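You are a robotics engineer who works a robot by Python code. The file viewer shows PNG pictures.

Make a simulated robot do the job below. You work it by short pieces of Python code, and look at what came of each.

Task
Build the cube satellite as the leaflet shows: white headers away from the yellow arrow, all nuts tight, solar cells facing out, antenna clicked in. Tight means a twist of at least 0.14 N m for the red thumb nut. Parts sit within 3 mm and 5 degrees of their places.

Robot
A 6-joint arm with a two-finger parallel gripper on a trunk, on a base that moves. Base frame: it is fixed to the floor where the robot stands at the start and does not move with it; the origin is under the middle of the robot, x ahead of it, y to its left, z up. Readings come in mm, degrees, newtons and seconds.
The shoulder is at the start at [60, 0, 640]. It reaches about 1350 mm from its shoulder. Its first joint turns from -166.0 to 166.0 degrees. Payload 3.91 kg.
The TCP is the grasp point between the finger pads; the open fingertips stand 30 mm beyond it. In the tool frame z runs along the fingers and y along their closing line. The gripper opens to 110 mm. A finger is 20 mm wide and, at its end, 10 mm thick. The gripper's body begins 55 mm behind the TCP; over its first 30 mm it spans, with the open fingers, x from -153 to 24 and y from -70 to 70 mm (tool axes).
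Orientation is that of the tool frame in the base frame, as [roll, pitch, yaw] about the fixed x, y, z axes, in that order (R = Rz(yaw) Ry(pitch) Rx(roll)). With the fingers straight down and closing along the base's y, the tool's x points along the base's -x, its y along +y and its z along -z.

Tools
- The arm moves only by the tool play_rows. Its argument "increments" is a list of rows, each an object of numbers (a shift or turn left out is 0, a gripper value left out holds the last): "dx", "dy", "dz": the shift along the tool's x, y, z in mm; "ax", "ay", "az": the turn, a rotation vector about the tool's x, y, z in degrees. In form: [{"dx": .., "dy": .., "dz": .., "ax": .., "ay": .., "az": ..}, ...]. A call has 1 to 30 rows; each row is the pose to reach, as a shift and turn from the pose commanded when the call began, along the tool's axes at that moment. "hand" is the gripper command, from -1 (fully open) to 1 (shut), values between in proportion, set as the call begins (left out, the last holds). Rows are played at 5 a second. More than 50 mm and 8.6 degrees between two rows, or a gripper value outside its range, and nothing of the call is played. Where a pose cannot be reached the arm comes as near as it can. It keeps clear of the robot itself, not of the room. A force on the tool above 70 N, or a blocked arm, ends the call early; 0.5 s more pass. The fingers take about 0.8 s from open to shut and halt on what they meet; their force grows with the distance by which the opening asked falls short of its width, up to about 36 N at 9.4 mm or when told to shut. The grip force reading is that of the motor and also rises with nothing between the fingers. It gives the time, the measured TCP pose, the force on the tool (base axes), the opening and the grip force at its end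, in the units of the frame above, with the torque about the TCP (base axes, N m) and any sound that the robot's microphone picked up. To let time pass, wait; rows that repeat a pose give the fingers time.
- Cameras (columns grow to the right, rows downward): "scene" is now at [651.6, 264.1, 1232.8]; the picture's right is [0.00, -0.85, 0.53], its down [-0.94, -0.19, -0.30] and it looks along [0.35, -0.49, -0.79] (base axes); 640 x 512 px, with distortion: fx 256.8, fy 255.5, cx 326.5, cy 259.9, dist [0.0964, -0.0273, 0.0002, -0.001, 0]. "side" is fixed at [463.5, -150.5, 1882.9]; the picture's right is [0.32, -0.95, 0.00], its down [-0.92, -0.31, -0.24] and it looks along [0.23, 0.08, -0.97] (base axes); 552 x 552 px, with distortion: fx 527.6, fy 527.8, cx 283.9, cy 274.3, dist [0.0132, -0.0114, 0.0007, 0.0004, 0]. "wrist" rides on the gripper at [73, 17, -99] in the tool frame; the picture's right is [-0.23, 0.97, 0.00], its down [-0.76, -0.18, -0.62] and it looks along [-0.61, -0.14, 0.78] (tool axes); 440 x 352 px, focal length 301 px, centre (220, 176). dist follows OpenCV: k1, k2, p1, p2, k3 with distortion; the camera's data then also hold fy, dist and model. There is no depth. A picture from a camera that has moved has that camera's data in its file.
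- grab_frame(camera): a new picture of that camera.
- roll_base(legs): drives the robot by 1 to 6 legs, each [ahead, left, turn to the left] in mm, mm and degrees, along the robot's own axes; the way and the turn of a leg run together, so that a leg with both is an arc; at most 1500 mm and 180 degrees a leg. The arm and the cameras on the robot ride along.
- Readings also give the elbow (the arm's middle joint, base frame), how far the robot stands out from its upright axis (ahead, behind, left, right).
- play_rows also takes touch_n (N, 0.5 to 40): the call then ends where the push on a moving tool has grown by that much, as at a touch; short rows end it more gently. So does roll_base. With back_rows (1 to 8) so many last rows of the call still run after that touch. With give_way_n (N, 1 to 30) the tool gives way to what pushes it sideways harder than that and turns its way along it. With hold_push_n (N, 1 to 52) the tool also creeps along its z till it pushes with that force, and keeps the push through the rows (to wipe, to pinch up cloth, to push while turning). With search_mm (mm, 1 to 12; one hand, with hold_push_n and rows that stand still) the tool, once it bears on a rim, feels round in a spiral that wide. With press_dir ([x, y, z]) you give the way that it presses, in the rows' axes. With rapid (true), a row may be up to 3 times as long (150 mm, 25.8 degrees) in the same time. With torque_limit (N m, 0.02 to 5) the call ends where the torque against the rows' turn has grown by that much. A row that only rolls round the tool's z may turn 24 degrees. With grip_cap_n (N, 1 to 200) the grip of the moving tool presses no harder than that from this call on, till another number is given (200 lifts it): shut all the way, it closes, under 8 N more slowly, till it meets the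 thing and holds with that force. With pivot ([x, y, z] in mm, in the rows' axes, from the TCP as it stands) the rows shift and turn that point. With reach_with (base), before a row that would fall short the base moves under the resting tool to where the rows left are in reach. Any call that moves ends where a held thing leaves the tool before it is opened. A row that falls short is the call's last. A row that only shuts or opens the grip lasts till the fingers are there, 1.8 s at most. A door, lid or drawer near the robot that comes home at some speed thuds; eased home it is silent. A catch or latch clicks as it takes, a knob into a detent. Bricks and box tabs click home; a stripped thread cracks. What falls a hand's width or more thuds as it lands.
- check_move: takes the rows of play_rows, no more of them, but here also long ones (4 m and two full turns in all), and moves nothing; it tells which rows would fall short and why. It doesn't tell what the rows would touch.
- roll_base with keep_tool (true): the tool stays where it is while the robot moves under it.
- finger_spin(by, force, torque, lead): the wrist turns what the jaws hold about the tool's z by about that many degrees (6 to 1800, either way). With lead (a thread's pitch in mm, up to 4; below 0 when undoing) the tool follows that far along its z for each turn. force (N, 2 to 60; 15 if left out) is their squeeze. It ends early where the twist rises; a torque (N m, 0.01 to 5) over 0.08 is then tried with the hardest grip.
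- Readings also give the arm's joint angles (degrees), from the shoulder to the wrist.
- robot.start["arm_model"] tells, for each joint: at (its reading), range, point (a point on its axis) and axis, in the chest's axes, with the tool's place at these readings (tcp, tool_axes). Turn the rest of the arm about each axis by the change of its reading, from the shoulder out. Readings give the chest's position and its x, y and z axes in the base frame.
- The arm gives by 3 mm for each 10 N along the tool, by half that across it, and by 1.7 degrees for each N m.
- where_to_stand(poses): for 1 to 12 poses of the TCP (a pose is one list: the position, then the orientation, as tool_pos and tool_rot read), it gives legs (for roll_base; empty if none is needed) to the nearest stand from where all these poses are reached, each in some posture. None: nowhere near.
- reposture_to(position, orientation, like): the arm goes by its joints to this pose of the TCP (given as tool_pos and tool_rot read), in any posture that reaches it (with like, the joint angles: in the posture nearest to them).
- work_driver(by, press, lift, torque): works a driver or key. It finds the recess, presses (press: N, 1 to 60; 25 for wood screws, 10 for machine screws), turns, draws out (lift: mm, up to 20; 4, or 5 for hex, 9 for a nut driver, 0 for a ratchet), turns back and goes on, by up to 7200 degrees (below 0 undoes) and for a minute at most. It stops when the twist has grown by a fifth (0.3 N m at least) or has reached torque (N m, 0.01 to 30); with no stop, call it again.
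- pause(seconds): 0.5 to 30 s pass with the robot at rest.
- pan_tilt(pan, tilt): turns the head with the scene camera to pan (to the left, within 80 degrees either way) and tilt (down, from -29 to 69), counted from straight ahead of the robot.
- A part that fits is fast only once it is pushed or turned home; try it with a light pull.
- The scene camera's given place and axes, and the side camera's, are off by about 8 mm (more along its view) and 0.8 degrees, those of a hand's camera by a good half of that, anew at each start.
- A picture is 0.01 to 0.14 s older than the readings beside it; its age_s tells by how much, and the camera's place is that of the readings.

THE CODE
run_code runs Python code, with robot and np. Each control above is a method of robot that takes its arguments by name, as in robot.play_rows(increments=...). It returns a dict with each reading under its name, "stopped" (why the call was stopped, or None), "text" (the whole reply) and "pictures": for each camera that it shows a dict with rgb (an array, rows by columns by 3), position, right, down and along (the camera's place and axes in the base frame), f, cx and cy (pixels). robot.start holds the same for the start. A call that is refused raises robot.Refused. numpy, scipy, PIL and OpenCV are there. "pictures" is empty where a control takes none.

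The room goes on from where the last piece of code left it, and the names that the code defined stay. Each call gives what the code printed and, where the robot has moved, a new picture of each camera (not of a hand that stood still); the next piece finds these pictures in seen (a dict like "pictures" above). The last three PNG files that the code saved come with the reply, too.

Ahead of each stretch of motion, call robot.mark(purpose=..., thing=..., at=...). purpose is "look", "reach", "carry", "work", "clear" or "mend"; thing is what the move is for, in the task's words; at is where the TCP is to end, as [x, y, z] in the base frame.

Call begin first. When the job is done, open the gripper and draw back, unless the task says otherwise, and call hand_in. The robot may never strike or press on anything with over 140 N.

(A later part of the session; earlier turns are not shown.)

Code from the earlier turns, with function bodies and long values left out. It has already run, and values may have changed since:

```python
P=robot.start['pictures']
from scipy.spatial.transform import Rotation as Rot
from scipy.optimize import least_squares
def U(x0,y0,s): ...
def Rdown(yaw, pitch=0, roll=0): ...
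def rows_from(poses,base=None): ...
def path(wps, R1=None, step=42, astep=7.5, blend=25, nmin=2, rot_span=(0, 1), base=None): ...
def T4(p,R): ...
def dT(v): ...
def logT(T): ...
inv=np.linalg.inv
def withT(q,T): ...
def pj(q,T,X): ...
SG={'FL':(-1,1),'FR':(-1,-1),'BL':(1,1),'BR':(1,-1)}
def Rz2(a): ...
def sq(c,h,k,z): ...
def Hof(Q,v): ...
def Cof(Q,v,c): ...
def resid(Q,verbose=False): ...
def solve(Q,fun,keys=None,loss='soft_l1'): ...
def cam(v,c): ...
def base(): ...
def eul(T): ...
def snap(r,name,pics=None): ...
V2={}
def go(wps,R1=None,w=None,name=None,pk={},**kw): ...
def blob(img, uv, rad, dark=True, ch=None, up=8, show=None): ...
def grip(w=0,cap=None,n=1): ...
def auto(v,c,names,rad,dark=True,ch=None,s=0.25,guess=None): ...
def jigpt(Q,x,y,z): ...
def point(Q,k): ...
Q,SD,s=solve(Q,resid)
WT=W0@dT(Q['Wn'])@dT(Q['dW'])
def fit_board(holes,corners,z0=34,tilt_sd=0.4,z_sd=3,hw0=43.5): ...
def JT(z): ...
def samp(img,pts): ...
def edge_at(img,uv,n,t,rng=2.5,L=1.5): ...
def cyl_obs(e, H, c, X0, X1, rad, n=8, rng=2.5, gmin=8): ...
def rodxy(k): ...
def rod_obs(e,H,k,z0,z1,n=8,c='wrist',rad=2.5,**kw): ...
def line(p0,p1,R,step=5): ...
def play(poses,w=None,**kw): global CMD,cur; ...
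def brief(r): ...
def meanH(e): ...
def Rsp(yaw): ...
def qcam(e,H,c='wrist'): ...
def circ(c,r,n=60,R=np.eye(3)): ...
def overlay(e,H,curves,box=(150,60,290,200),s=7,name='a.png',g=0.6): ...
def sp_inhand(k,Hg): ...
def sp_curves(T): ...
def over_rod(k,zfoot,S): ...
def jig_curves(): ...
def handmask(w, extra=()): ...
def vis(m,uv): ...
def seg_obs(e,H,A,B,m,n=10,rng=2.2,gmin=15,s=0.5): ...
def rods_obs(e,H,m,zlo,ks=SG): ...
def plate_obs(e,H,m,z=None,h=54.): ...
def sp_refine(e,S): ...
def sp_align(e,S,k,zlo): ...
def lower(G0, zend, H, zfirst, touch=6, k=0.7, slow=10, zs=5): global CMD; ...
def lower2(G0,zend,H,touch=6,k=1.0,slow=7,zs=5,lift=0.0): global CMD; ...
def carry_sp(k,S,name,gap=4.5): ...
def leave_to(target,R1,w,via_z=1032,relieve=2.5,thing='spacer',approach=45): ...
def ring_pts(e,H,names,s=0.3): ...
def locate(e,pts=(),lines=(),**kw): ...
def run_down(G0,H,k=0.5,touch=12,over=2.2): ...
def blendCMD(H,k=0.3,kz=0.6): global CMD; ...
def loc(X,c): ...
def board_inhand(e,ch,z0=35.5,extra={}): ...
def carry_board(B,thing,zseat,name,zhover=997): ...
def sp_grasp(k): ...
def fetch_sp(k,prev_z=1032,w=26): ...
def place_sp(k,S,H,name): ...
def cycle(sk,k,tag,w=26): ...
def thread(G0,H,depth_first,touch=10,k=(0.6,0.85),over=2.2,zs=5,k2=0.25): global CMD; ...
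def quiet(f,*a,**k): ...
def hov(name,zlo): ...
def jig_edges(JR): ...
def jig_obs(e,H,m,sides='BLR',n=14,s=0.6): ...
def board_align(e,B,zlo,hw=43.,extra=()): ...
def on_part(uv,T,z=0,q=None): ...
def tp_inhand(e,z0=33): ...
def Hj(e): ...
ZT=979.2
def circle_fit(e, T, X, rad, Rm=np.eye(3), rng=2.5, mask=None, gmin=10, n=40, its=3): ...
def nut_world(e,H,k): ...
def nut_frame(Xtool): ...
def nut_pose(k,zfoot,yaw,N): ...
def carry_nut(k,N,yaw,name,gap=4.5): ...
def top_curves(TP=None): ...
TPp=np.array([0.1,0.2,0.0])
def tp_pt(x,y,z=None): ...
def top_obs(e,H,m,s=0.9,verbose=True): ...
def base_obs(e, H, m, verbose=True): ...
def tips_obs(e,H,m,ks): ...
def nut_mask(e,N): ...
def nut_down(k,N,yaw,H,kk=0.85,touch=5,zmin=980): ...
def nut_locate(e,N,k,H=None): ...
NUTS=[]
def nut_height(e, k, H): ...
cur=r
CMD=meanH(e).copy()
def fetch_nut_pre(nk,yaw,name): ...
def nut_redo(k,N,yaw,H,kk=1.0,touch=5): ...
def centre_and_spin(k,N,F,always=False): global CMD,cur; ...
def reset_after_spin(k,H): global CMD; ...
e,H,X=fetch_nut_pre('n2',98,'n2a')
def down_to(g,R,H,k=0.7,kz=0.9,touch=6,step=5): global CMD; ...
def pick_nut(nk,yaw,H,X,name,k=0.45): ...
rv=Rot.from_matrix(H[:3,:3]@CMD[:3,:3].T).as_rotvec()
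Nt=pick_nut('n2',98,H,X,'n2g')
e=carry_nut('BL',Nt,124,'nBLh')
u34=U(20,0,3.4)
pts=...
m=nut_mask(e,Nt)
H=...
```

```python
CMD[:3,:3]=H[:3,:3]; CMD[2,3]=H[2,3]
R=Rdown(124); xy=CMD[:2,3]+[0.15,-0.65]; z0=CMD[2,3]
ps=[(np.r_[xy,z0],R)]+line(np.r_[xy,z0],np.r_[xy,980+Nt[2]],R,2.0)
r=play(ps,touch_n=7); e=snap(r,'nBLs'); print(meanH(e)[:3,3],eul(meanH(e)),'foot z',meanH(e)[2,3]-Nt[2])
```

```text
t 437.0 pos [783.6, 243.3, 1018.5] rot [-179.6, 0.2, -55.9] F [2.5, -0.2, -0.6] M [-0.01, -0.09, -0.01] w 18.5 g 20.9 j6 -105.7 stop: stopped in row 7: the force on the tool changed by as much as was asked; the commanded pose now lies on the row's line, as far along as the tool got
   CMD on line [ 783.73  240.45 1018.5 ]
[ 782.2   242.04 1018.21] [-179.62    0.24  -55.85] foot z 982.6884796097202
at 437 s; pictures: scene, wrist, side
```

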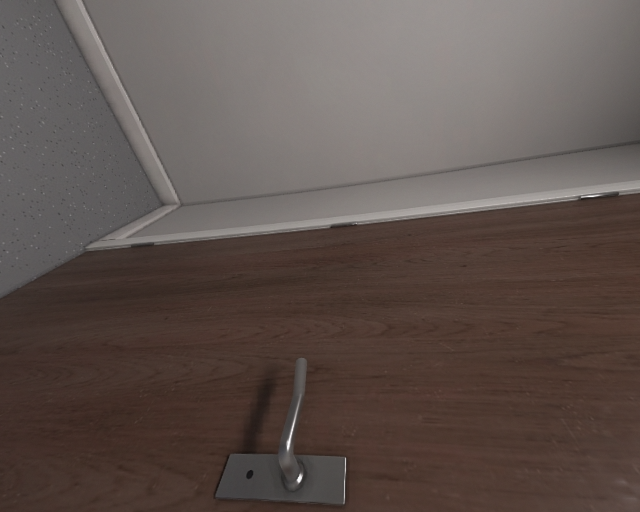

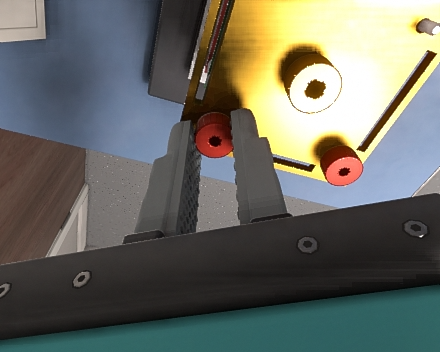

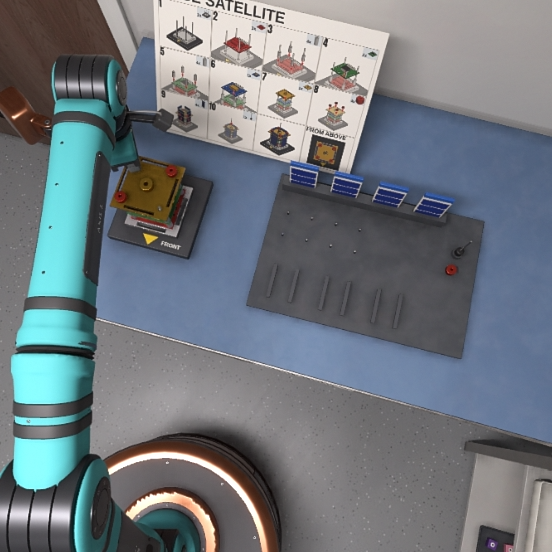

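```python
r,e,H=centre_and_spin('BL',Nt,cur['contact_force'])
```

```text
t 504.1 pos [782.3, 241.4, 1016.5] rot [179.5, 0.2, 54.1] F [-0.2, 0.1, 0.9] M [0.0, -0.01, 0.0] w 29.8 g 0.1 j6 144.7 stop: None
    ['mean force: [-0.04, -0.25, -0.24]', 'fingers rolled: 1330.0', 'strokes: 8']
t 560.3 pos [783.4, 243.9, 1015.4] rot [179.2, 0.9, 54.9] F [0.0, 0.2, -0.1] M [-0.03, -0.02, -0.02] w 30.0 g 0.1 j6 144.2 stop: None
    ['mean force: [0.88, -0.22, -0.12]', 'fingers rolled: 900.0', 'strokes: 6']
rolled 2230.0
  top 270 edge [0.1]
 edge FR BR [-0.2]
 edge BR BL [-0.1 -0.1 -0.1  0.1 -0.1 -0.1  0.   0.1  0.1 -0.   0.1  0.1]
 edge BL FL [-0.2 -0.2 -0.2 -0.1 -0.  -0.   0.   0.1  0.1  0.   0.1  0. ]
locate: corr [ 0.6  -0.26  0.08  0.    0.01 -0.01] sd [0.29 0.24 0.61 0.08 0.08 0.08] maxres 0.3
  H [ 783.65  244.03 1015.86] [179.14   0.93  54.94] H-cmd [-0.09  3.58 -2.64]
foot - tip [-0.12  1.91 -8.66]
 nut top above plate 14.8 side miss px 0.07 [10.24 12.38]
at 560 s; pictures: scene, wrist, side, a.png
```

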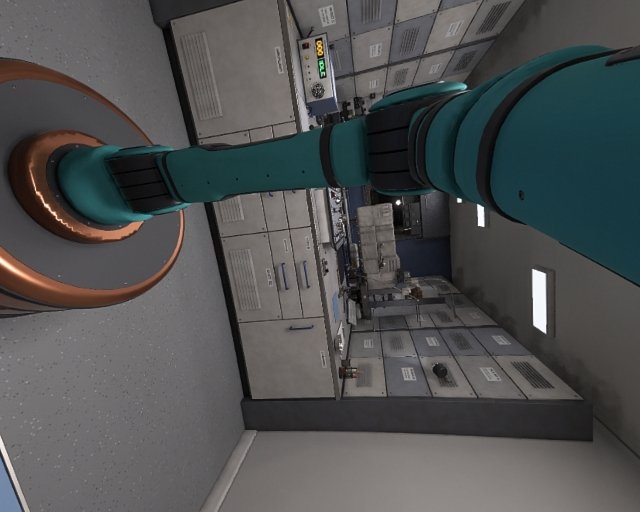

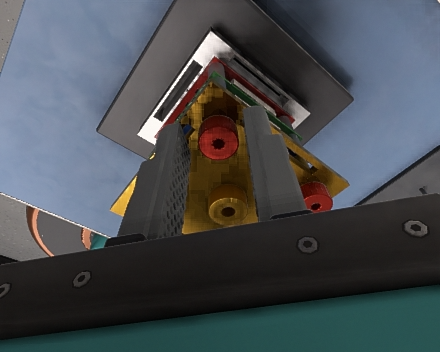

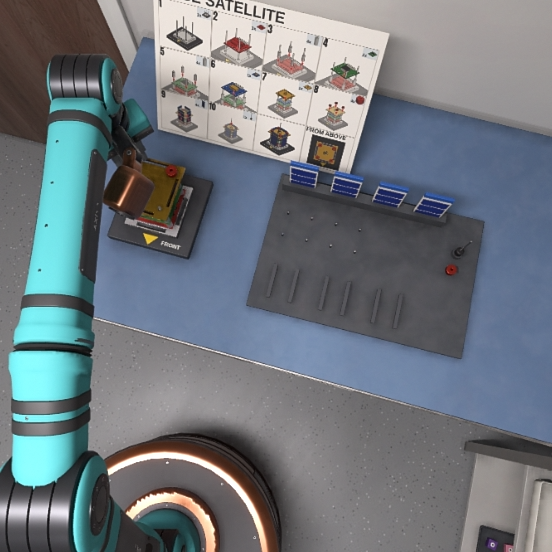

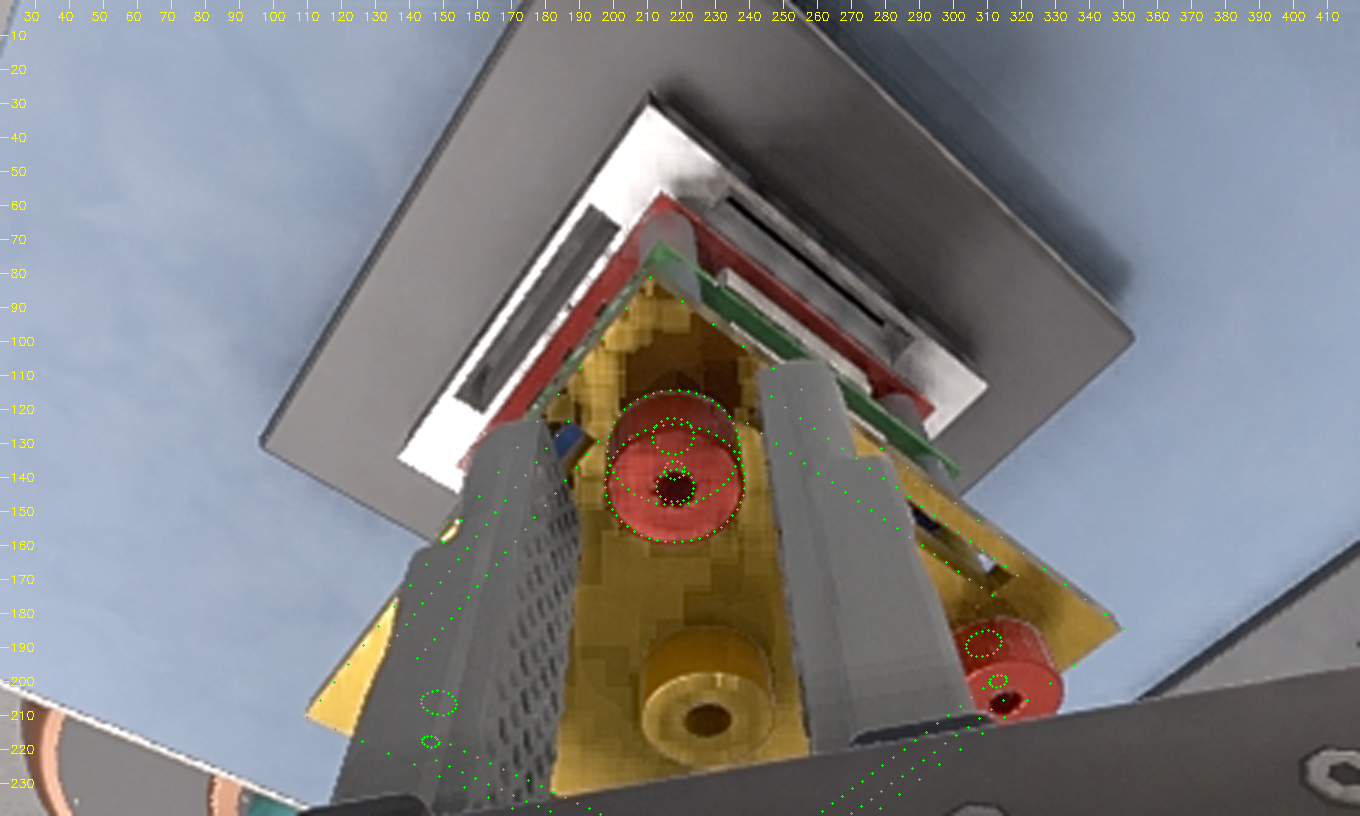

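```python
def recentre_windback(k,H,turn=170,z=1015.0):
    global CMD
    CMD=H.copy(); yaw=eul(H)[2]+180; yaw=(yaw+180)%360-180
    p=np.r_[rodxy(k),z]; n=int(np.ceil(abs(turn)/22))
    ps=[(p,Rdown(yaw))]+[(p,Rdown(yaw+turn*(i+1)/n)) for i in range(n)]
    return play(ps)
r=recentre_windback('BL',H); e=snap(r,'nBLc'); H=nut_locate(e,Nt,'BL'); z=nut_height(e,'BL',H)
_=overlay(e,H,top_curves()+[circ([*rodxy('BL'),ZT+14],2.7,20),circ([*rodxy('BL'),ZT+14],10,50),circ([*rodxy('BL'),ZT+4],10,50)],(120,0,420,200),4.4,g=0.7)
```

```text
t 562.8 pos [783.2, 240.0, 1014.2] rot [-180.0, 0.1, -135.0] F [-0.2, 0.5, -0.3] M [0.01, -0.01, 0.0] w 30.0 g 0.1 j6 -26.6 stop: None
   reading-cmd [-0.45 -1.32 -0.8 ]
  top 0 out [-1.2 -1.5 -1.2 -1.6 -0.9]
  top 0 edge [-0.6 -1.4 -0.9 -0.7]
  top 90 in [ 0.5 -0.4 -0.2 -0.2 -0.1 -0.1]
  top 90 out [0.1 0.1 0.2 0.1 0.3]
  top 90 edge [-0.3  0.   0.1  0.   0.6]
  top 270 in [ 0.3 -0.3]
  top 270 out [0.3]
  top 270 edge [-0.1  0.1  0.1]
locate: corr [-0.75 -0.45 -0.    0.01 -0.01 -0.01] sd [0.21 0.2  0.25 0.08 0.08 0.08] maxres 0.6
  H [ 783.31  240.42 1014.76] [ 179.95    0.07 -134.94] H-cmd [-0.33 -0.9  -0.24]
foot - tip [-0.1  -0.87 -9.76]
 nut top above plate 15.25 side miss px 0.83 [ 8.86 11.61]
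at 563 s; pictures: scene, wrist, side, a.png
```

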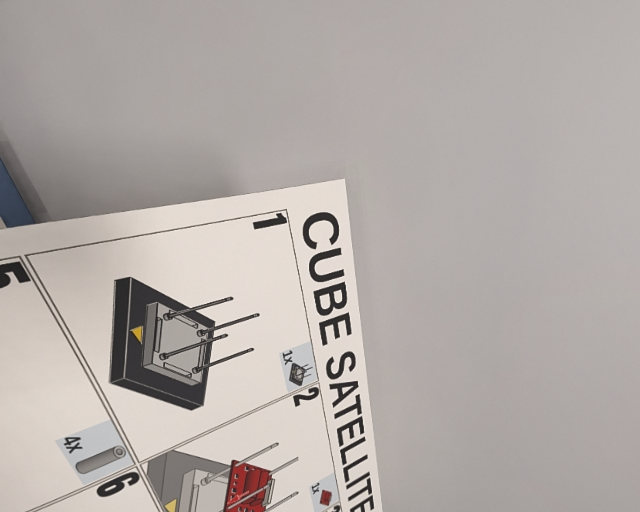

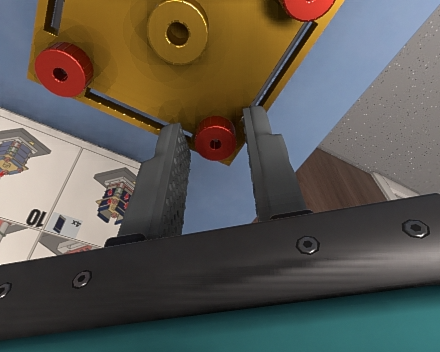

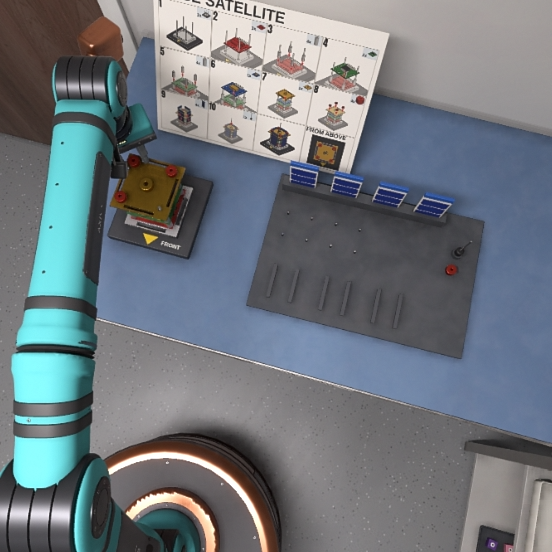

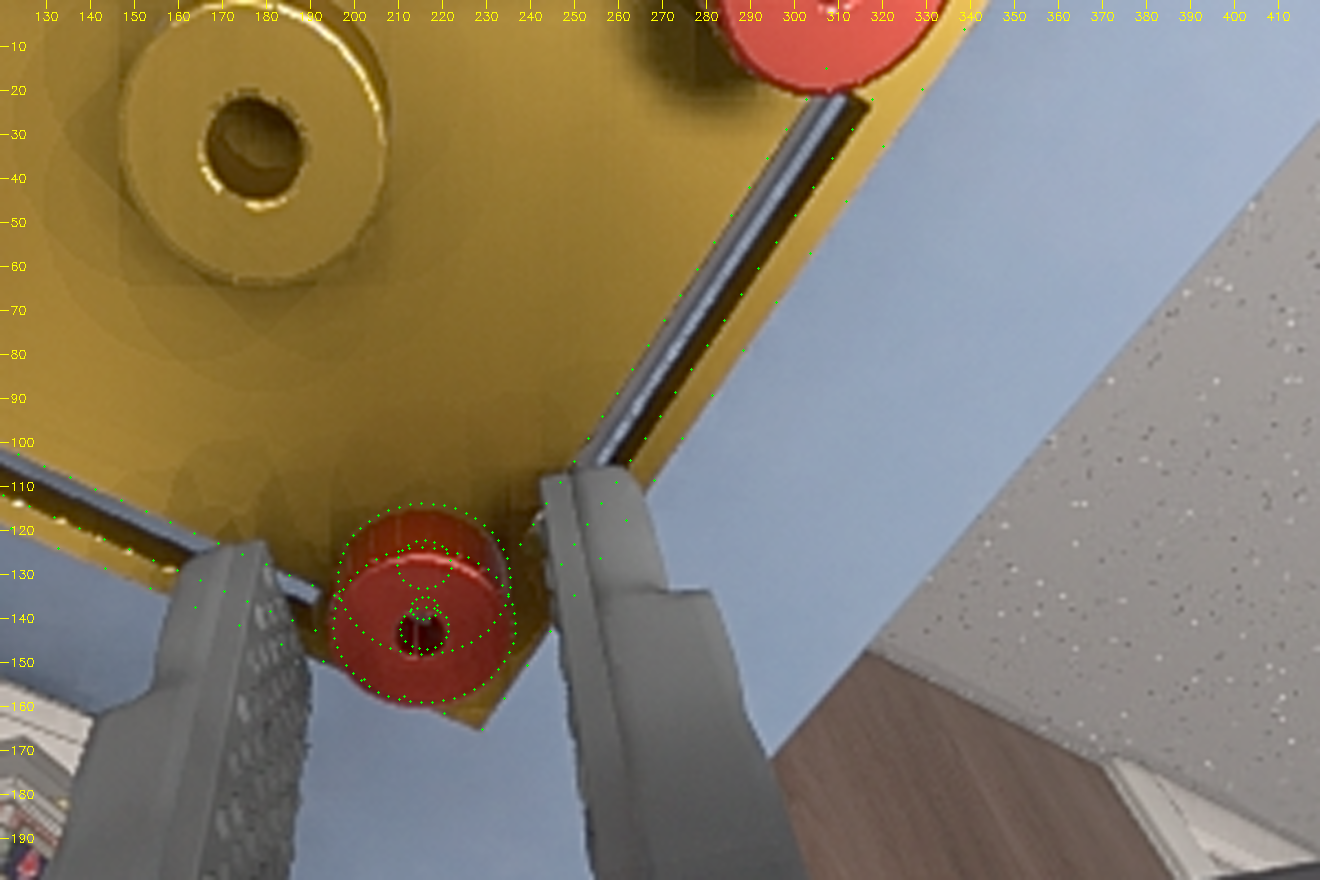

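```python
r=robot.finger_spin(by=900,force=15,torque=0.2,lead=0.8); cur=r; brief(r)
e=snap(r,'nBLt2'); H=nut_locate(e,Nt,'BL'); z=nut_height(e,'BL',H)
_=overlay(e,H,top_curves()+[circ([*rodxy('BL'),ZT+14],2.7,20),circ([*rodxy('BL'),ZT+14],10,50),circ([*rodxy('BL'),ZT+4],10,50)],(20,0,420,240),3.4,g=0.7)
```

```text
t 619.2 pos [783.4, 242.6, 1017.0] rot [179.5, 0.2, 130.3] F [0.7, 1.0, -1.5] M [0.0, -0.02, 0.0] w 31.1 g 0.0 j6 68.2 stop: the twist at the wrist rose to the torque asked for
    ['mean force: [-0.51, -0.19, -0.43]', 'fingers rolled: 808.0', 'strokes: 7', 'stopped: the twist at the wrist rose to the torque asked for']
  top 0 in [ 0.3  0.3  0.5 -0.2 -0.4]
  top 0 out [-0.2 -0.3 -0.2 -0.  -0.  -0.1  0.1]
  top 0 edge [-0.4 -0.2 -0.1 -0.  -0.1]
  top 90 in [-0.   0.1  0.1  0.   0.3  0.2  0.3  0.7]
  top 90 out [-0.2 -0.   0.   0.1  0.2  0.3  0.4  0.4]
  top 180 in [1.3 1.3 1.4 0.7 0.8 1.  0.6]
  top 180 out [-0.9  0.   0.2 -0.1  0.1  0.4  0.3  0.4]
  top 180 edge [-0.4 -0.5  0.1  0.1  0.2  0.4  0.6  0.3]
  top 270 in [-0.1 -0.1 -0.1]
  top 270 out [-0.6 -0.2 -0.3]
  top 270 edge [-0.3 -0.3 -0.2]
 edge FL FR [-0.7]
 edge BR BL [0.4 0.6 0.6]
 edge BL FL [-0.3 -0.3 -0.4 -0.3 -0.3 -0.3 -0.2 -0.2 -0.2]
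  rod FR [-0.5 -0.4 -0.4]
locate: corr [ 0.18 -0.19  0.4  -0.02  0.08 -0.01] sd [0.14 0.13 0.21 0.07 0.08 0.07] maxres 1.6
  H [ 783.12  241.62 1016.01] [179.49   0.07 130.34] H-cmd [-0.53  0.3   1.01]
foot - tip [-0.29  0.24 -8.51]
 nut top above plate 15.0 side miss px 0.12 [ 9.36 11.53]
at 619 s; pictures: scene, wrist, side, a.png
```

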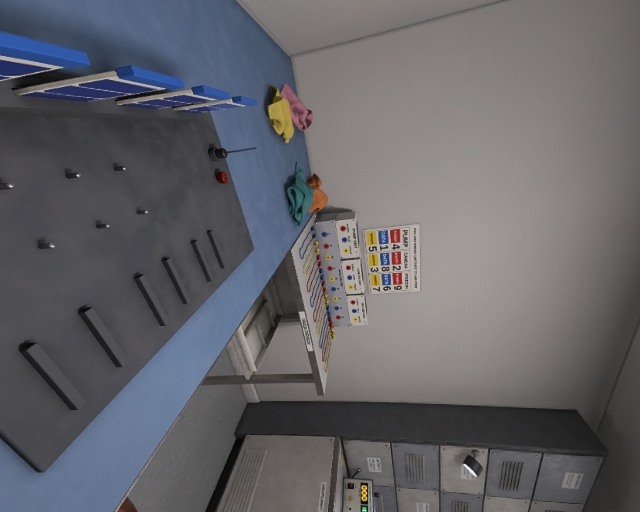

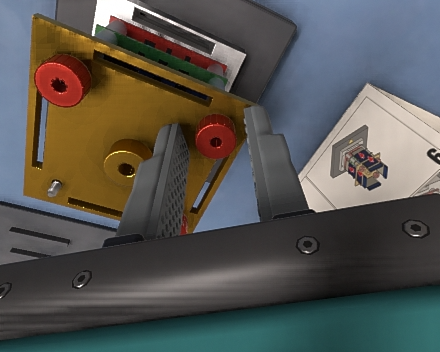

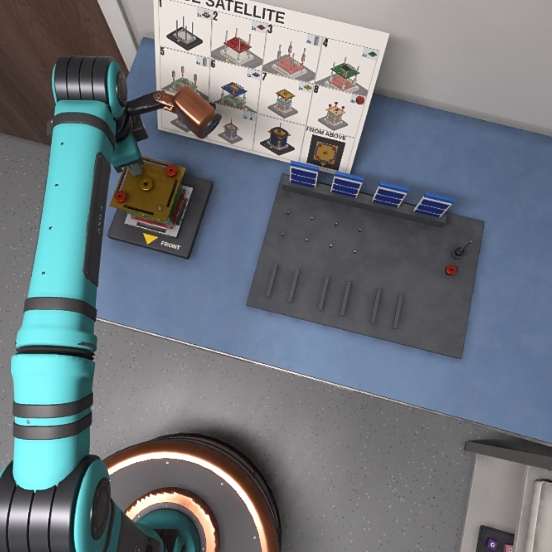

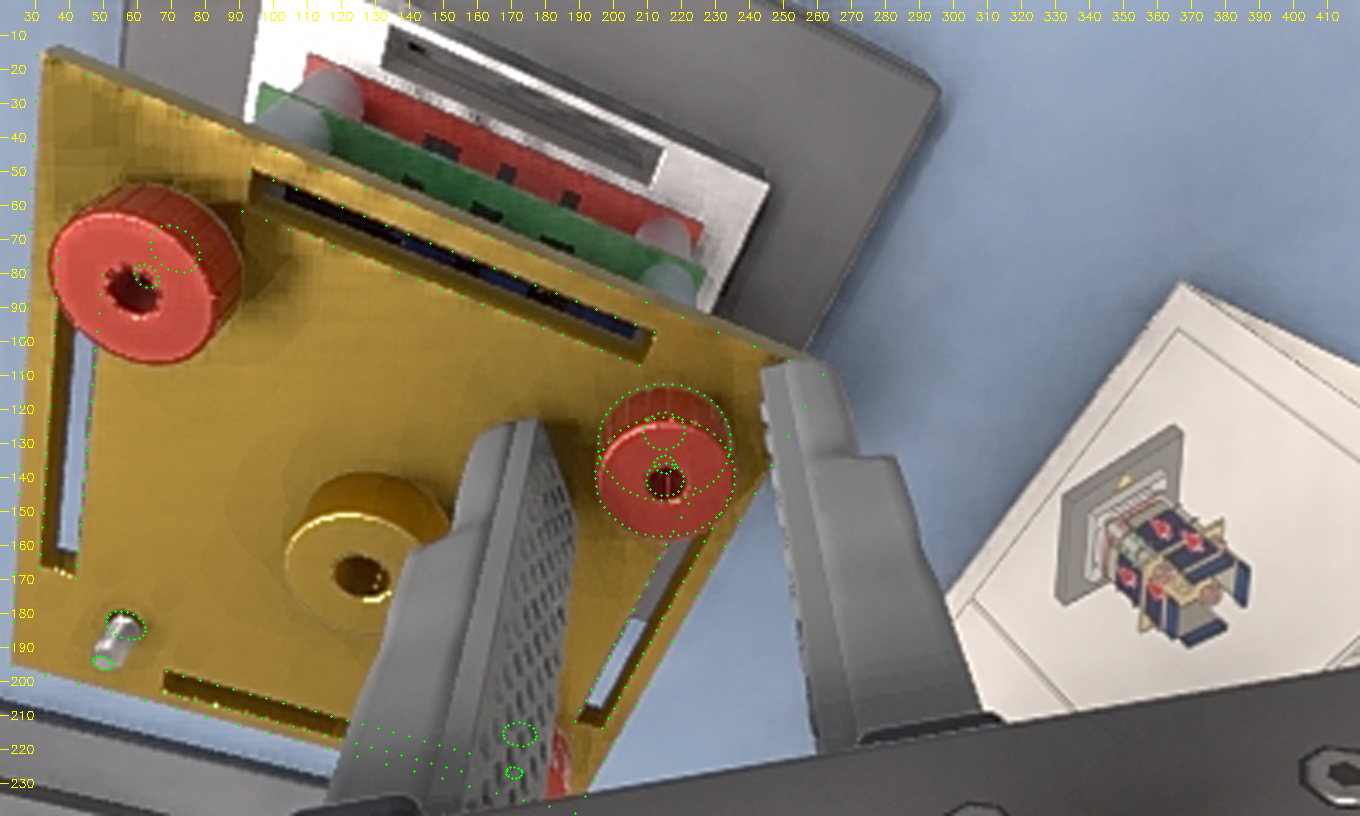

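```python
NUTS.append('BL')
CMD=T4(np.r_[0.5*(rodxy('BL')+H[:2,3]),H[2,3]],meanH(e)[:3,:3])
def path_yaw(wps,yaw1,turn,**k):
    # like path(), with the turn about the vertical given outright (it may pass 180 degrees)
    p0,R0=base(); n=2
    while True:
        ps=path(wps,R0,base=base(),nmin=n,**{a:b for a,b in k.items() if a!='rot_span'}); n=len(ps)
        v=np.minimum(1,np.minimum((np.arange(n)+1)/2.5,(n-np.arange(n))/3.)); s=np.cumsum(v)/v.sum()
        a,b=k.get('rot_span',(0,1)); sr=np.clip((s-a)/(b-a),0,1)
        if np.diff(np.r_[0,sr]).max()*abs(turn)<=8.3: break
        n+=1
    Rs=Rdown(yaw1-turn); tilt=Rot.from_matrix(R0@Rs.T).as_rotvec()
    return [(p,Rot.from_rotvec(tilt*(1-u)).as_matrix()@Rdown(yaw1-turn+turn*u)) for (p,_),u in zip(ps,sr)]
def yaw_now(): return (eul(CMD)[2]+360)%360-180
def run(ps,w=None,**kw):
    while ps:
        r=play(ps[:30],w,**kw); ps=ps[30:]
        if r['stopped']: raise RuntimeError('stopped')
    return r
g=np.r_[Q['n3'],893.3]; p0,_=base()
ps=path_yaw([np.r_[p0[:2],1058],[800,60,1052],g+[-3,15,125],g+[0,0,22]],135,135-yaw_now(),blend=25,rot_span=(0.02,0.88)); print(len(ps),yaw_now())
print(robot.check_move(increments=rows_from(ps[:30],base()))['text'])
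print([ (p.round().tolist(),round((Rot.from_matrix(R).as_euler('xyz',degrees=True)[2]+360)%360-180)) for p,R in ps[::3]])
```

```text
28 -49.6705918543056
would fall short: row 24, 25, 26, 27, 28 (row 24: joint 6 at its end (1 is at the shoulder); short by 1.0 mm and 26.0 degrees; another posture of the arm reaches the last pose; with reach_with the robot looks for a place from which the rows are in reach)
[([783.0, 241.0, 1027.0], -50), ([789.0, 183.0, 1056.0], -28), ([797.0, 98.0, 1053.0], -3), ([802.0, 13.0, 1048.0], 21), ([805.0, -72.0, 1042.0], 46), ([808.0, -157.0, 1035.0], 71), ([812.0, -242.0, 1028.0], 95), ([815.0, -327.0, 1022.0], 120), ([818.0, -379.0, 972.0], 135), ([820.0, -388.0, 915.0], 135)]
at 619 s; pictures: scene, wrist, side
```

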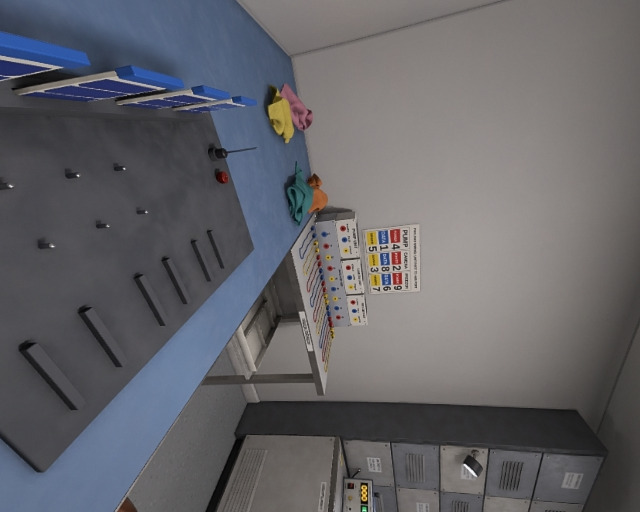

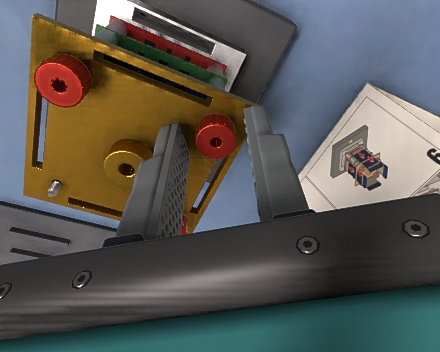

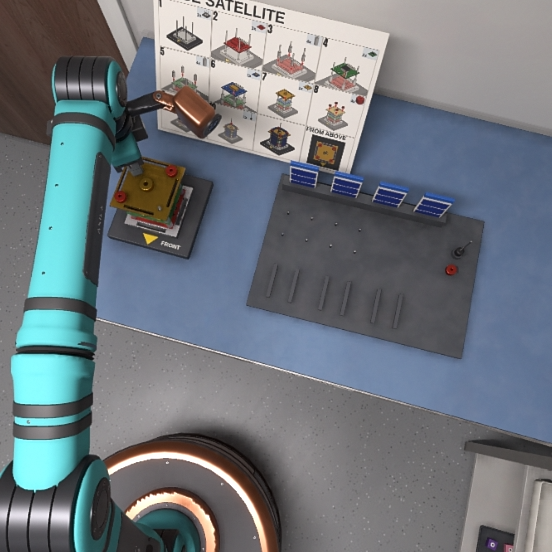

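```python
def fetch_nut_pre(nk,yaw,name):
    g=np.r_[Q[nk],893.3]; p0,R0=base()
    ps=path([np.r_[p0[:2],1060],[0.5*(p0[0]+g[0]),60,1052],g+[-3,20,125],g+[0,0,24]],Rdown(yaw),base=base(),blend=25,rot_span=(0.08,0.75),astep=8.3)
    robot.mark(purpose='reach',thing='red thumb nut',at=g.tolist())
    r=run(ps,w=32)
    e=snap(r,name); H=meanH(e); print(H[:3,3],eul(H)); X=nut_world(e,H,nk)
    overlay(e,H,[circ(X,10),circ(X,2.7,20)],(100,40,380,230),4.5)
    return e,H,X
e,H,X=fetch_nut_pre('n3',-45,'n3a')
```

```text
t 624.5 pos [821.3, -385.1, 916.0] rot [-179.9, -0.3, 135.1] F [-0.4, -0.4, 0.0] M [0.01, -0.01, 0.01] w 32.4 g 0.1 j6 18.1 stop: None
   reading-cmd [ 1.7  2.5 -1.3]
[ 821.   -386.42  916.61] [-179.93   -0.29  135.03]
  bore (array([0.35, 0.91]), array([ 8.57, 10.21]))
  circle shift [0.21 0.33] n 40 grow 0.15 rms 0.1
  nut [ 820.25 -388.08  871.86] map [ 819.6 -387.6]
at 624 s; pictures: scene, wrist, side, a.png
```

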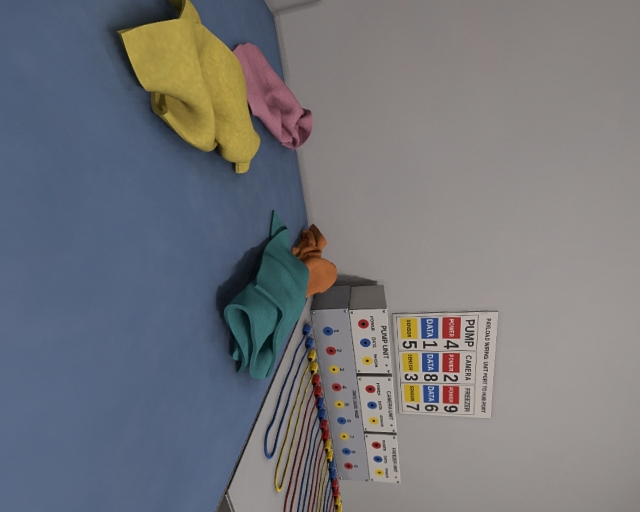

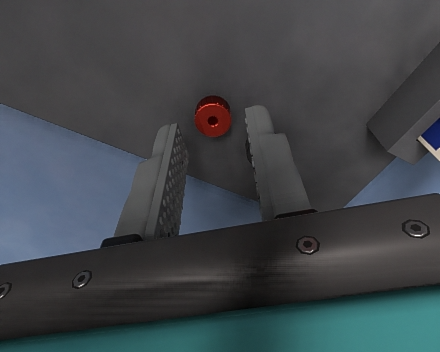

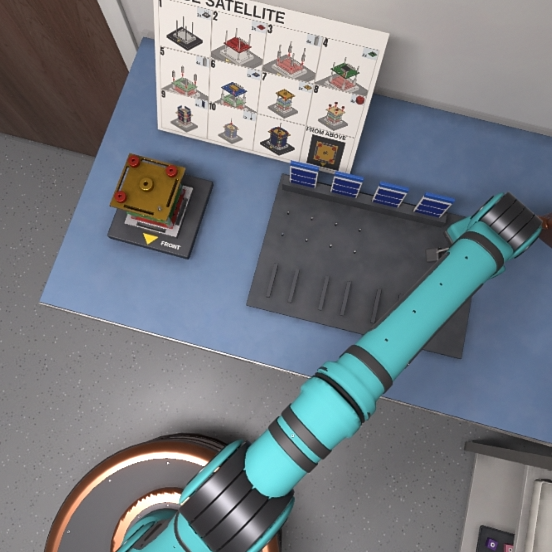

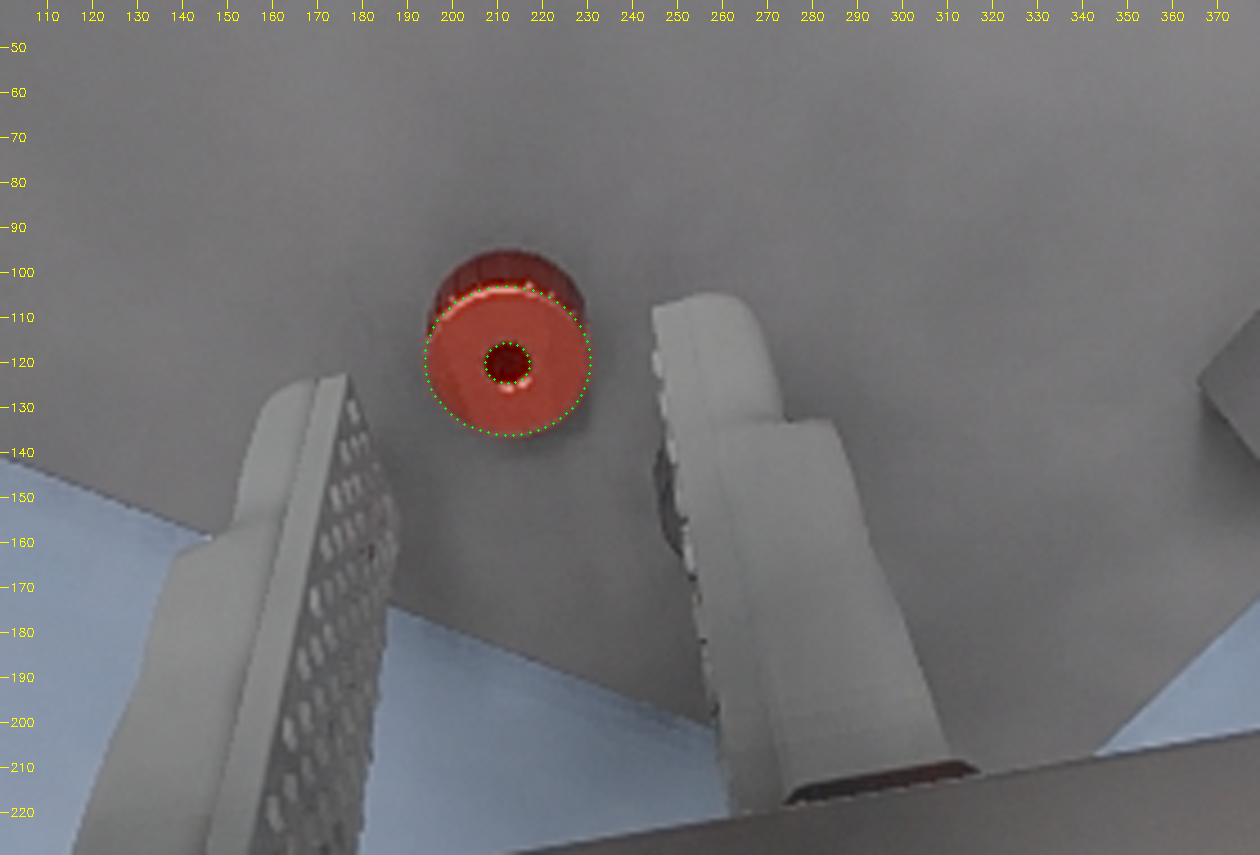

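```python
Nt=pick_nut('n3',-45,H,X,'n3g',k=0.55)
e=carry_nut('FR',Nt,15,'nFRh',gap=5.5); H=nut_locate(e,Nt,'FR')
_=overlay(e,H,top_curves()+[circ((H@np.r_[Nt-[0,0,14],1])[:3],2.7,20)],(120,0,440,240),4.2,g=0.8)
```

```text
t 626.0 pos [821.1, -388.5, 895.0] rot [-179.9, -0.3, 135.1] F [0.8, 0.9, 0.2] M [0.03, 0.02, -0.02] w 32.4 g 0.1 j6 17.9 stop: None
   reading-cmd [ 0.85 -0.42  1.7 ]
t 627.1 pos [819.7, -386.8, 892.4] rot [-179.9, -0.2, 135.1] F [0.6, 1.0, 0.6] M [0.04, -0.03, 0.01] w 18.7 g 22.7 j6 18.0 stop: None
    ['mean force: [0.02, -0.11, 0.18]']
   reading-cmd [-0.55  1.28 -0.9 ]
[ 819.81 -387.55  893.67] [-179.89   -0.18  135.08]
  bore (array([-1.9 , -2.36]), array([8.98, 9.73]))
  circle shift [0.61 0.38] n 35 grow -0.24 rms 0.56
  nut [ 819.15 -387.43  871.86] map [ 820.27 -388.06]
in hand [ 0.48 -0.34 35.81]
t 631.9 pos [714.6, 163.9, 1030.4] rot [180.0, -0.3, -165.3] F [0.2, 0.2, 0.2] M [-0.01, 0.0, -0.01] w 18.7 g 22.9 j6 -0.7 stop: None
   reading-cmd [-2.24 -1.36 -0.31]
  top 90 in [-0.6 -0.3 -0.3 -0.2 -0.1 -0.1  0.1]
  top 90 out [-0.1  0.   0.2  0.1  0.1  0.1  0.2]
  top 90 edge [-0.2  0.1  0.1  0.2  0.3  0.5  0.4]
  top 180 in [-0.3  0.2  0.7  0.1  0.6  0.2  0.9]
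  top 180 out [-0.3 -0.3 -0.3 -0.2  0.1 -0.1  0.5  0.1]
  top 270 in [ 1.1 -0.1]
  top 270 edge [-0.2]
 edge FL FR [-0.3  0.1 -0.3  0.1 -0.4  0.1 -0.1  0.  -0.  -0.4 -0.1]
 edge FR BR [-0.2 -0.2 -0.2]
 edge BL FL [-0.4 -0.4]
locate: corr [-0.23 -0.22 -0.32  0.    0.02 -0.03] sd [0.24 0.21 0.38 0.07 0.07 0.08] maxres 1.2
  H [ 714.65  164.28 1031.18] [ 179.9    -0.3  -165.22] H-cmd [-2.2  -0.98  0.47]
foot - tip [-2.39 -0.97  6.37]
at 632 s; pictures: scene, wrist, side, a.png
```

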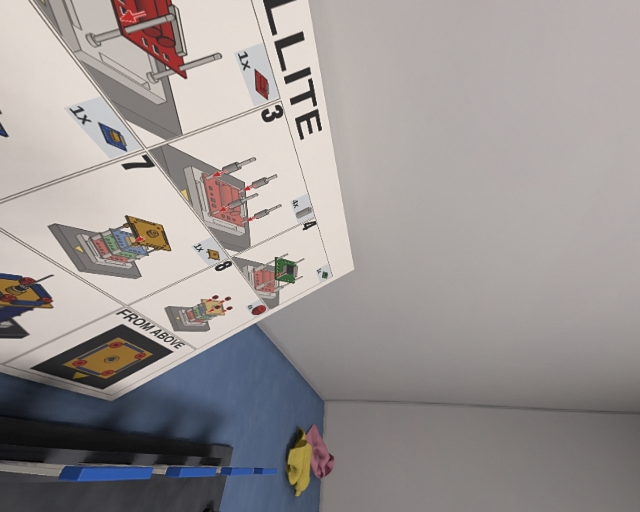

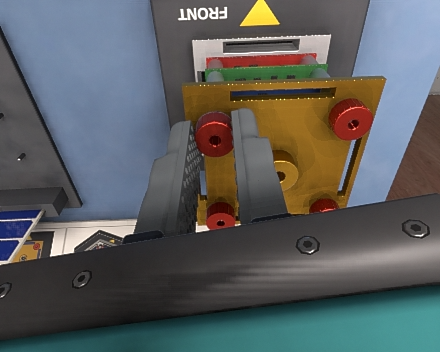

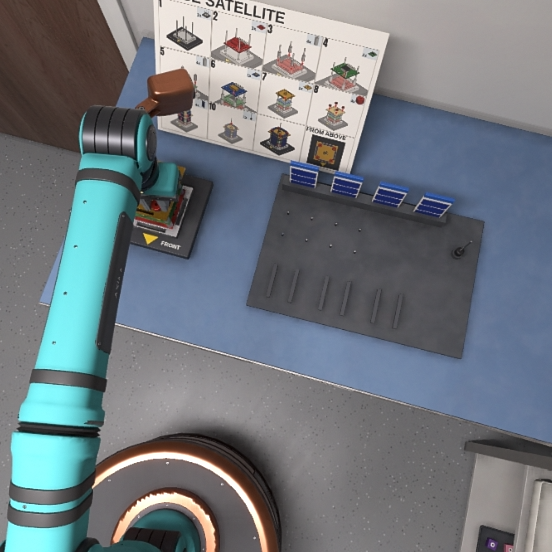

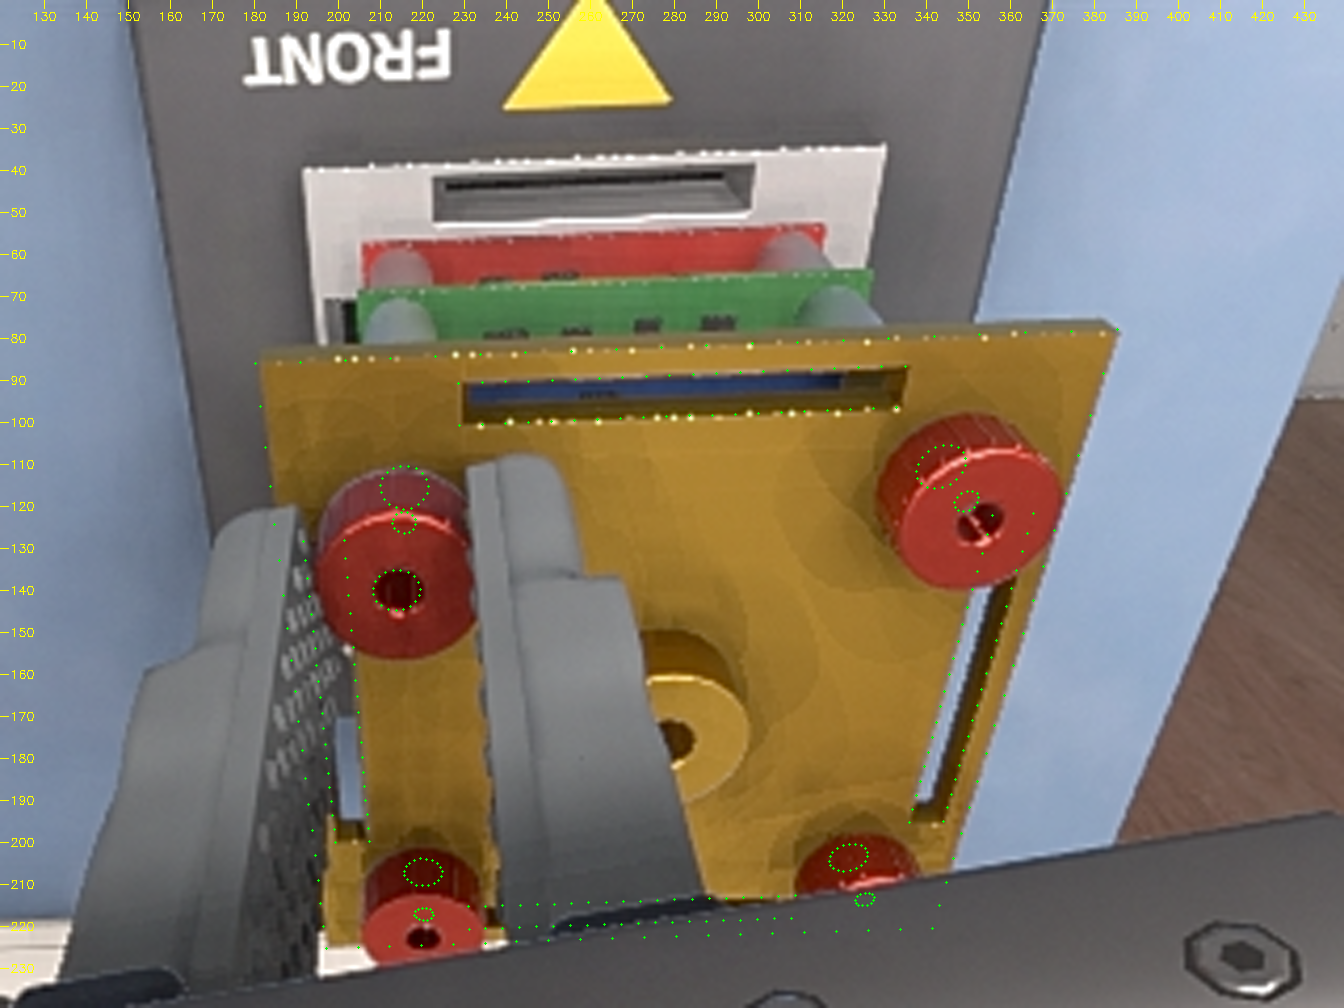

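```python
G=nut_pose('FR',980,15,Nt); xy=CMD[:2,3]+[1.5,0.85]; z0=CMD[2,3]; R=G[:3,:3]
ps=[(np.r_[xy,z0-1.5],R)]+line(np.r_[xy,z0-1.5],np.r_[xy,G[2,3]],R,2.0)
r=play(ps,touch_n=7); e=snap(r,'nFRs'); H=nut_locate(e,Nt,'FR')
```

```text
t 633.7 pos [718.0, 166.0, 1026.9] rot [180.0, -0.2, -165.3] F [0.8, -0.8, 0.1] M [0.02, 0.01, 0.0] w 18.8 g 22.0 j6 -0.7 stop: stopped in row 7: the force on the tool changed by as much as was asked; the commanded pose now lies on the row's line, as far along as the tool got
   CMD on line [ 718.34  166.11 1026.9 ]
  top 90 in [-0.6 -0.3 -0.3 -0.1 -0.1 -0.   0.2 -2. ]
  top 90 out [-0.   0.2  0.1  0.3  0.2  0.4  0.4]
  top 90 edge [0.1 0.1 0.3 0.3 0.5 0.6]
  top 180 in [-0.2 -0.1  0.4  0.   0.4 -0.   1. ]
  top 180 out [-0.4 -0.3 -0.3  0.3 -0.2  0.4  0.   0.5]
  top 270 in [0.2]
  top 270 edge [0.]
 edge FL FR [-0.3 -0.1  0.1 -0.1  0.2 -0.1 -0.6 -0.2 -0.1 -0.2  0.1 -0.1]
 edge FR BR [-0.2 -0.1 -0.1]
 edge BL FL [-0.6 -0.6]
locate: corr [ 0.09 -0.74  0.13 -0.    0.03 -0.02] sd [0.23 0.21 0.37 0.07 0.07 0.08] maxres 2.3
  H [ 717.94  164.72 1026.36] [ 179.94   -0.27 -165.24] H-cmd [-0.4  -1.39 -0.54]
foot - tip [ 0.93 -0.55  1.55]
at 634 s; pictures: scene, wrist, side
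```

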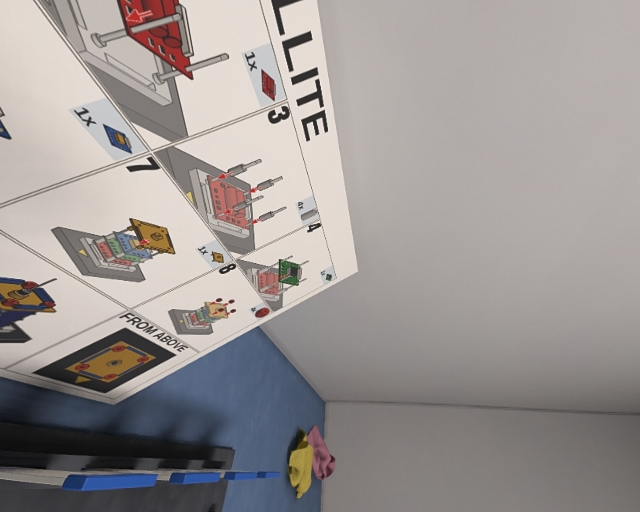

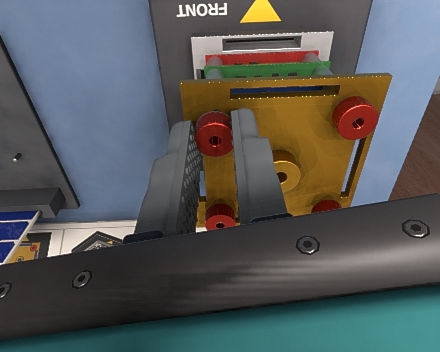

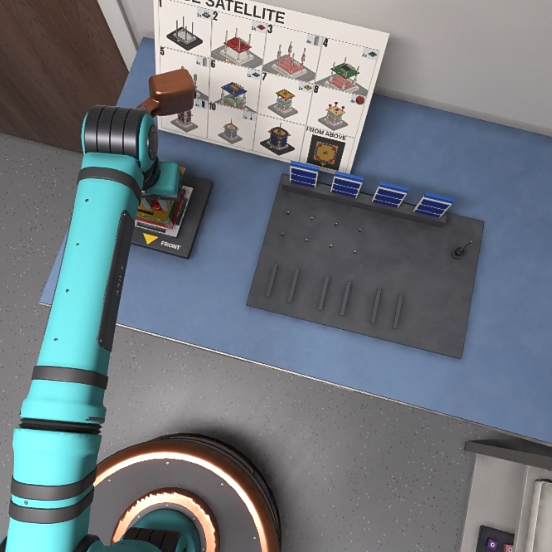

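```python
def rim_obs(e,H,k,ztop,m,n=28,rad=9.9):
    # far half of a nut's top rim and near half of its lower knurl edge: outline against the plate
    q=e['pics']['wrist'];T=H@WT;C=T[:3,3];out=[];c2=rodxy(k); away=c2-C[:2]; a0=np.arctan2(away[1],away[0])
    for dz,ths in((0,a0+np.linspace(-1.2,1.2,n//2)),(-10,a0+np.pi+np.linspace(-1.2,1.2,n//2))):
        for th in ths:
            v=np.array([np.cos(th),np.sin(th),0]);X=np.r_[c2,ztop+dz]+rad*v
            if (X-C)@T[:3,2]<20: continue
            uv=pj(q,T,X)
            if not vis(m,uv): continue
            t=pj(q,T,X+0.1*np.array([-v[1],v[0],0]))-uv;t/=np.linalg.norm(t);nn=np.array([-t[1],t[0]])
            o=edge_at(q['rgb'],uv,nn,t,2.2,0.6)
            if o is not None and o[1]>8: out.append(dict(k=k,off0=rad*v+[0,0,dz],uv=uv+nn*o[0],n=nn))
    return out
def top_obs_local(e,H,m):
    out=[]
    for a in top_obs(e,H,m,verbose=False):
        v=Rz2(-TPp[2])@(Rz2(-Q['jig'][2])@(a['X'][:2]-Q['jig'][:2])-TPp[:2]); out.append(dict(loc=v,uv=a['uv'],n=a['n']))
    return out
ZN={k:ZT+14.2 for k in SG}
def joint_top(vs,its=3):
    # vs: (view name, nuts that are tight in it, nut in hand or None)
    global TPp,ZT
    Hs={n:Hj(V2[n]) for n,_,_ in vs}; H0=dict(Hs)
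    for n,ks,N in vs: Hs[n]=quiet(nut_locate,V2[n],Nt,'FR') if n not in HINT else HINT[n]
    for it in range(its):
        ob={}
        for n,ks,N in vs:
            e=V2[n]; m=nut_mask(e,N) if N is not None else handmask(e['r']['width'])
            ob[n]=(top_obs_local(e,Hs[n],m),base_obs(e,Hs[n],m,False),sum([rim_obs(e,Hs[n],k,ZN[k],m) for k in ks],[]))
        KS=list(SG)
        def f(x):
            R=[x[:3]/[0.6,0.6,0.6],[(x[3]-979.2)/1.],(x[4:8]-993.4)/3]
            for i,(n,ks,N) in enumerate(vs):
                d=x[8+6*i:14+6*i]; T=H0[n]@dT(d)@WT; q=P['wrist']; R.append(d/np.r_[[0.8]*3,[0.09]*3]); a,b,c=ob[n]
                if a:
                    loc=np.array([o['loc'] for o in a])@Rz2(x[2]).T+x[:2]; X=np.c_[loc@Rz2(Q['jig'][2]).T+Q['jig'][:2],np.full(len(a),x[3])]
                    R.append(((pj(q,T,X)-[o['uv'] for o in a])*[o['n'] for o in a]).sum(1)/0.6)
                if b: R.append(((pj(q,T,np.array([o['X'] for o in b]))-[o['uv'] for o in b])*[o['n'] for o in b]).sum(1)/0.5)
                if c:
                    X=np.array([np.r_[rodxy(o['k']),x[4+KS.index(o['k'])]]+o['off0'] for o in c])
                    R.append(((pj(q,T,X)-[o['uv'] for o in c])*[o['n'] for o in c]).sum(1)/0.5)
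            return np.concatenate(R)
        x0=np.r_[TPp,ZT,[ZN[k] for k in KS],np.concatenate([logT(inv(H0[n])@Hs[n]) for n,_,_ in vs])]
        s=least_squares(f,x0,loss='soft_l1',f_scale=1.0); x=s.x; sd_=np.sqrt(np.diag(inv(s.jac.T@s.jac)))
        TPp=x[:3].copy(); ZT=x[3]
        for j,k in enumerate(KS): ZN[k]=x[4+j]
        for i,(n,_,_) in enumerate(vs): Hs[n]=H0[n]@dT(x[8+6*i:14+6*i])
    print('plate',TPp,ZT,sd_[:4],'nut tops above plate',{k:round(ZN[k]-ZT,2) for k in KS},sd_[4:8],'rms',s.fun.std().round(2))
    for i,(n,_,_) in enumerate(vs): print(' ',n,x[8+6*i:14+6*i],[len(o) for o in ob[n]])
    return Hs
HINT={}
Hs=joint_top([('nBLt2',['FL','BL'],None),('nFRh',['FL','BL','BR'],Nt),('nFRs',['FL','BL','BR'],Nt),('nBLc',['BR','FL'],None),('nBLt',['BR'],None)])
H=Hs['nFRs']
c_=circle_fit(e,WT,Nt-[0,0,14],9.9,mask=handmask(17),n=60); 
v=WT[:3,:3]@np.r_[(c_+.5-[220,176])/P['wrist']['f'],1]; N2=WT[:3,3]+v*(Nt[2]-14-WT[2,3])/v[2]+[0,0,14]; print(Nt,N2)
for N in(Nt,N2): print('foot - tip',(H@np.r_[N,1])[:3]-np.r_[rodxy('FR'),989])
```

```text
plate [-0.25  0.21 -0.13] 979.4862611378378 [0.07 0.05 0.09 0.27] nut tops above plate {'FL': np.float64(14.62), 'FR': np.float64(13.91), 'BL': np.float64(14.44), 'BR': np.float64(14.52)} [0.29 3.   0.28 0.28] rms 0.8
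  nBLt2 [ 0.11 -0.73  0.33 -0.02  0.22 -0.29] [67, 13, 55]
  nFRh [-0.27 -0.39 -0.32  0.03 -0.04 -0.08] [39, 16, 50]
  nFRs [-0.03 -0.87  0.36  0.01 -0.03 -0.06] [37, 16, 48]
  nBLc [-0.81 -0.46 -0.09  0.02  0.02 -0.02] [37, 0, 34]
  nBLt [ 0.37 -0.55 -0.14 -0.01  0.02 -0.03] [1, 25, 1]
Traceback (most recent call last):
  File "code94", line 56, in <module>
    v=WT[:3,:3]@np.r_[(c_+.5-[220,176])/P['wrist']['f'],1]; N2=WT[:3,3]+v*(Nt[2]-14-WT[2,3])/v[2]+[0,0,14]; print(Nt,N2)
                       ~~^~~
TypeError: unsupported operand type(s) for +: 'NoneType' and 'float'
at 634 s; pictures: none, as the robot has not moved
```

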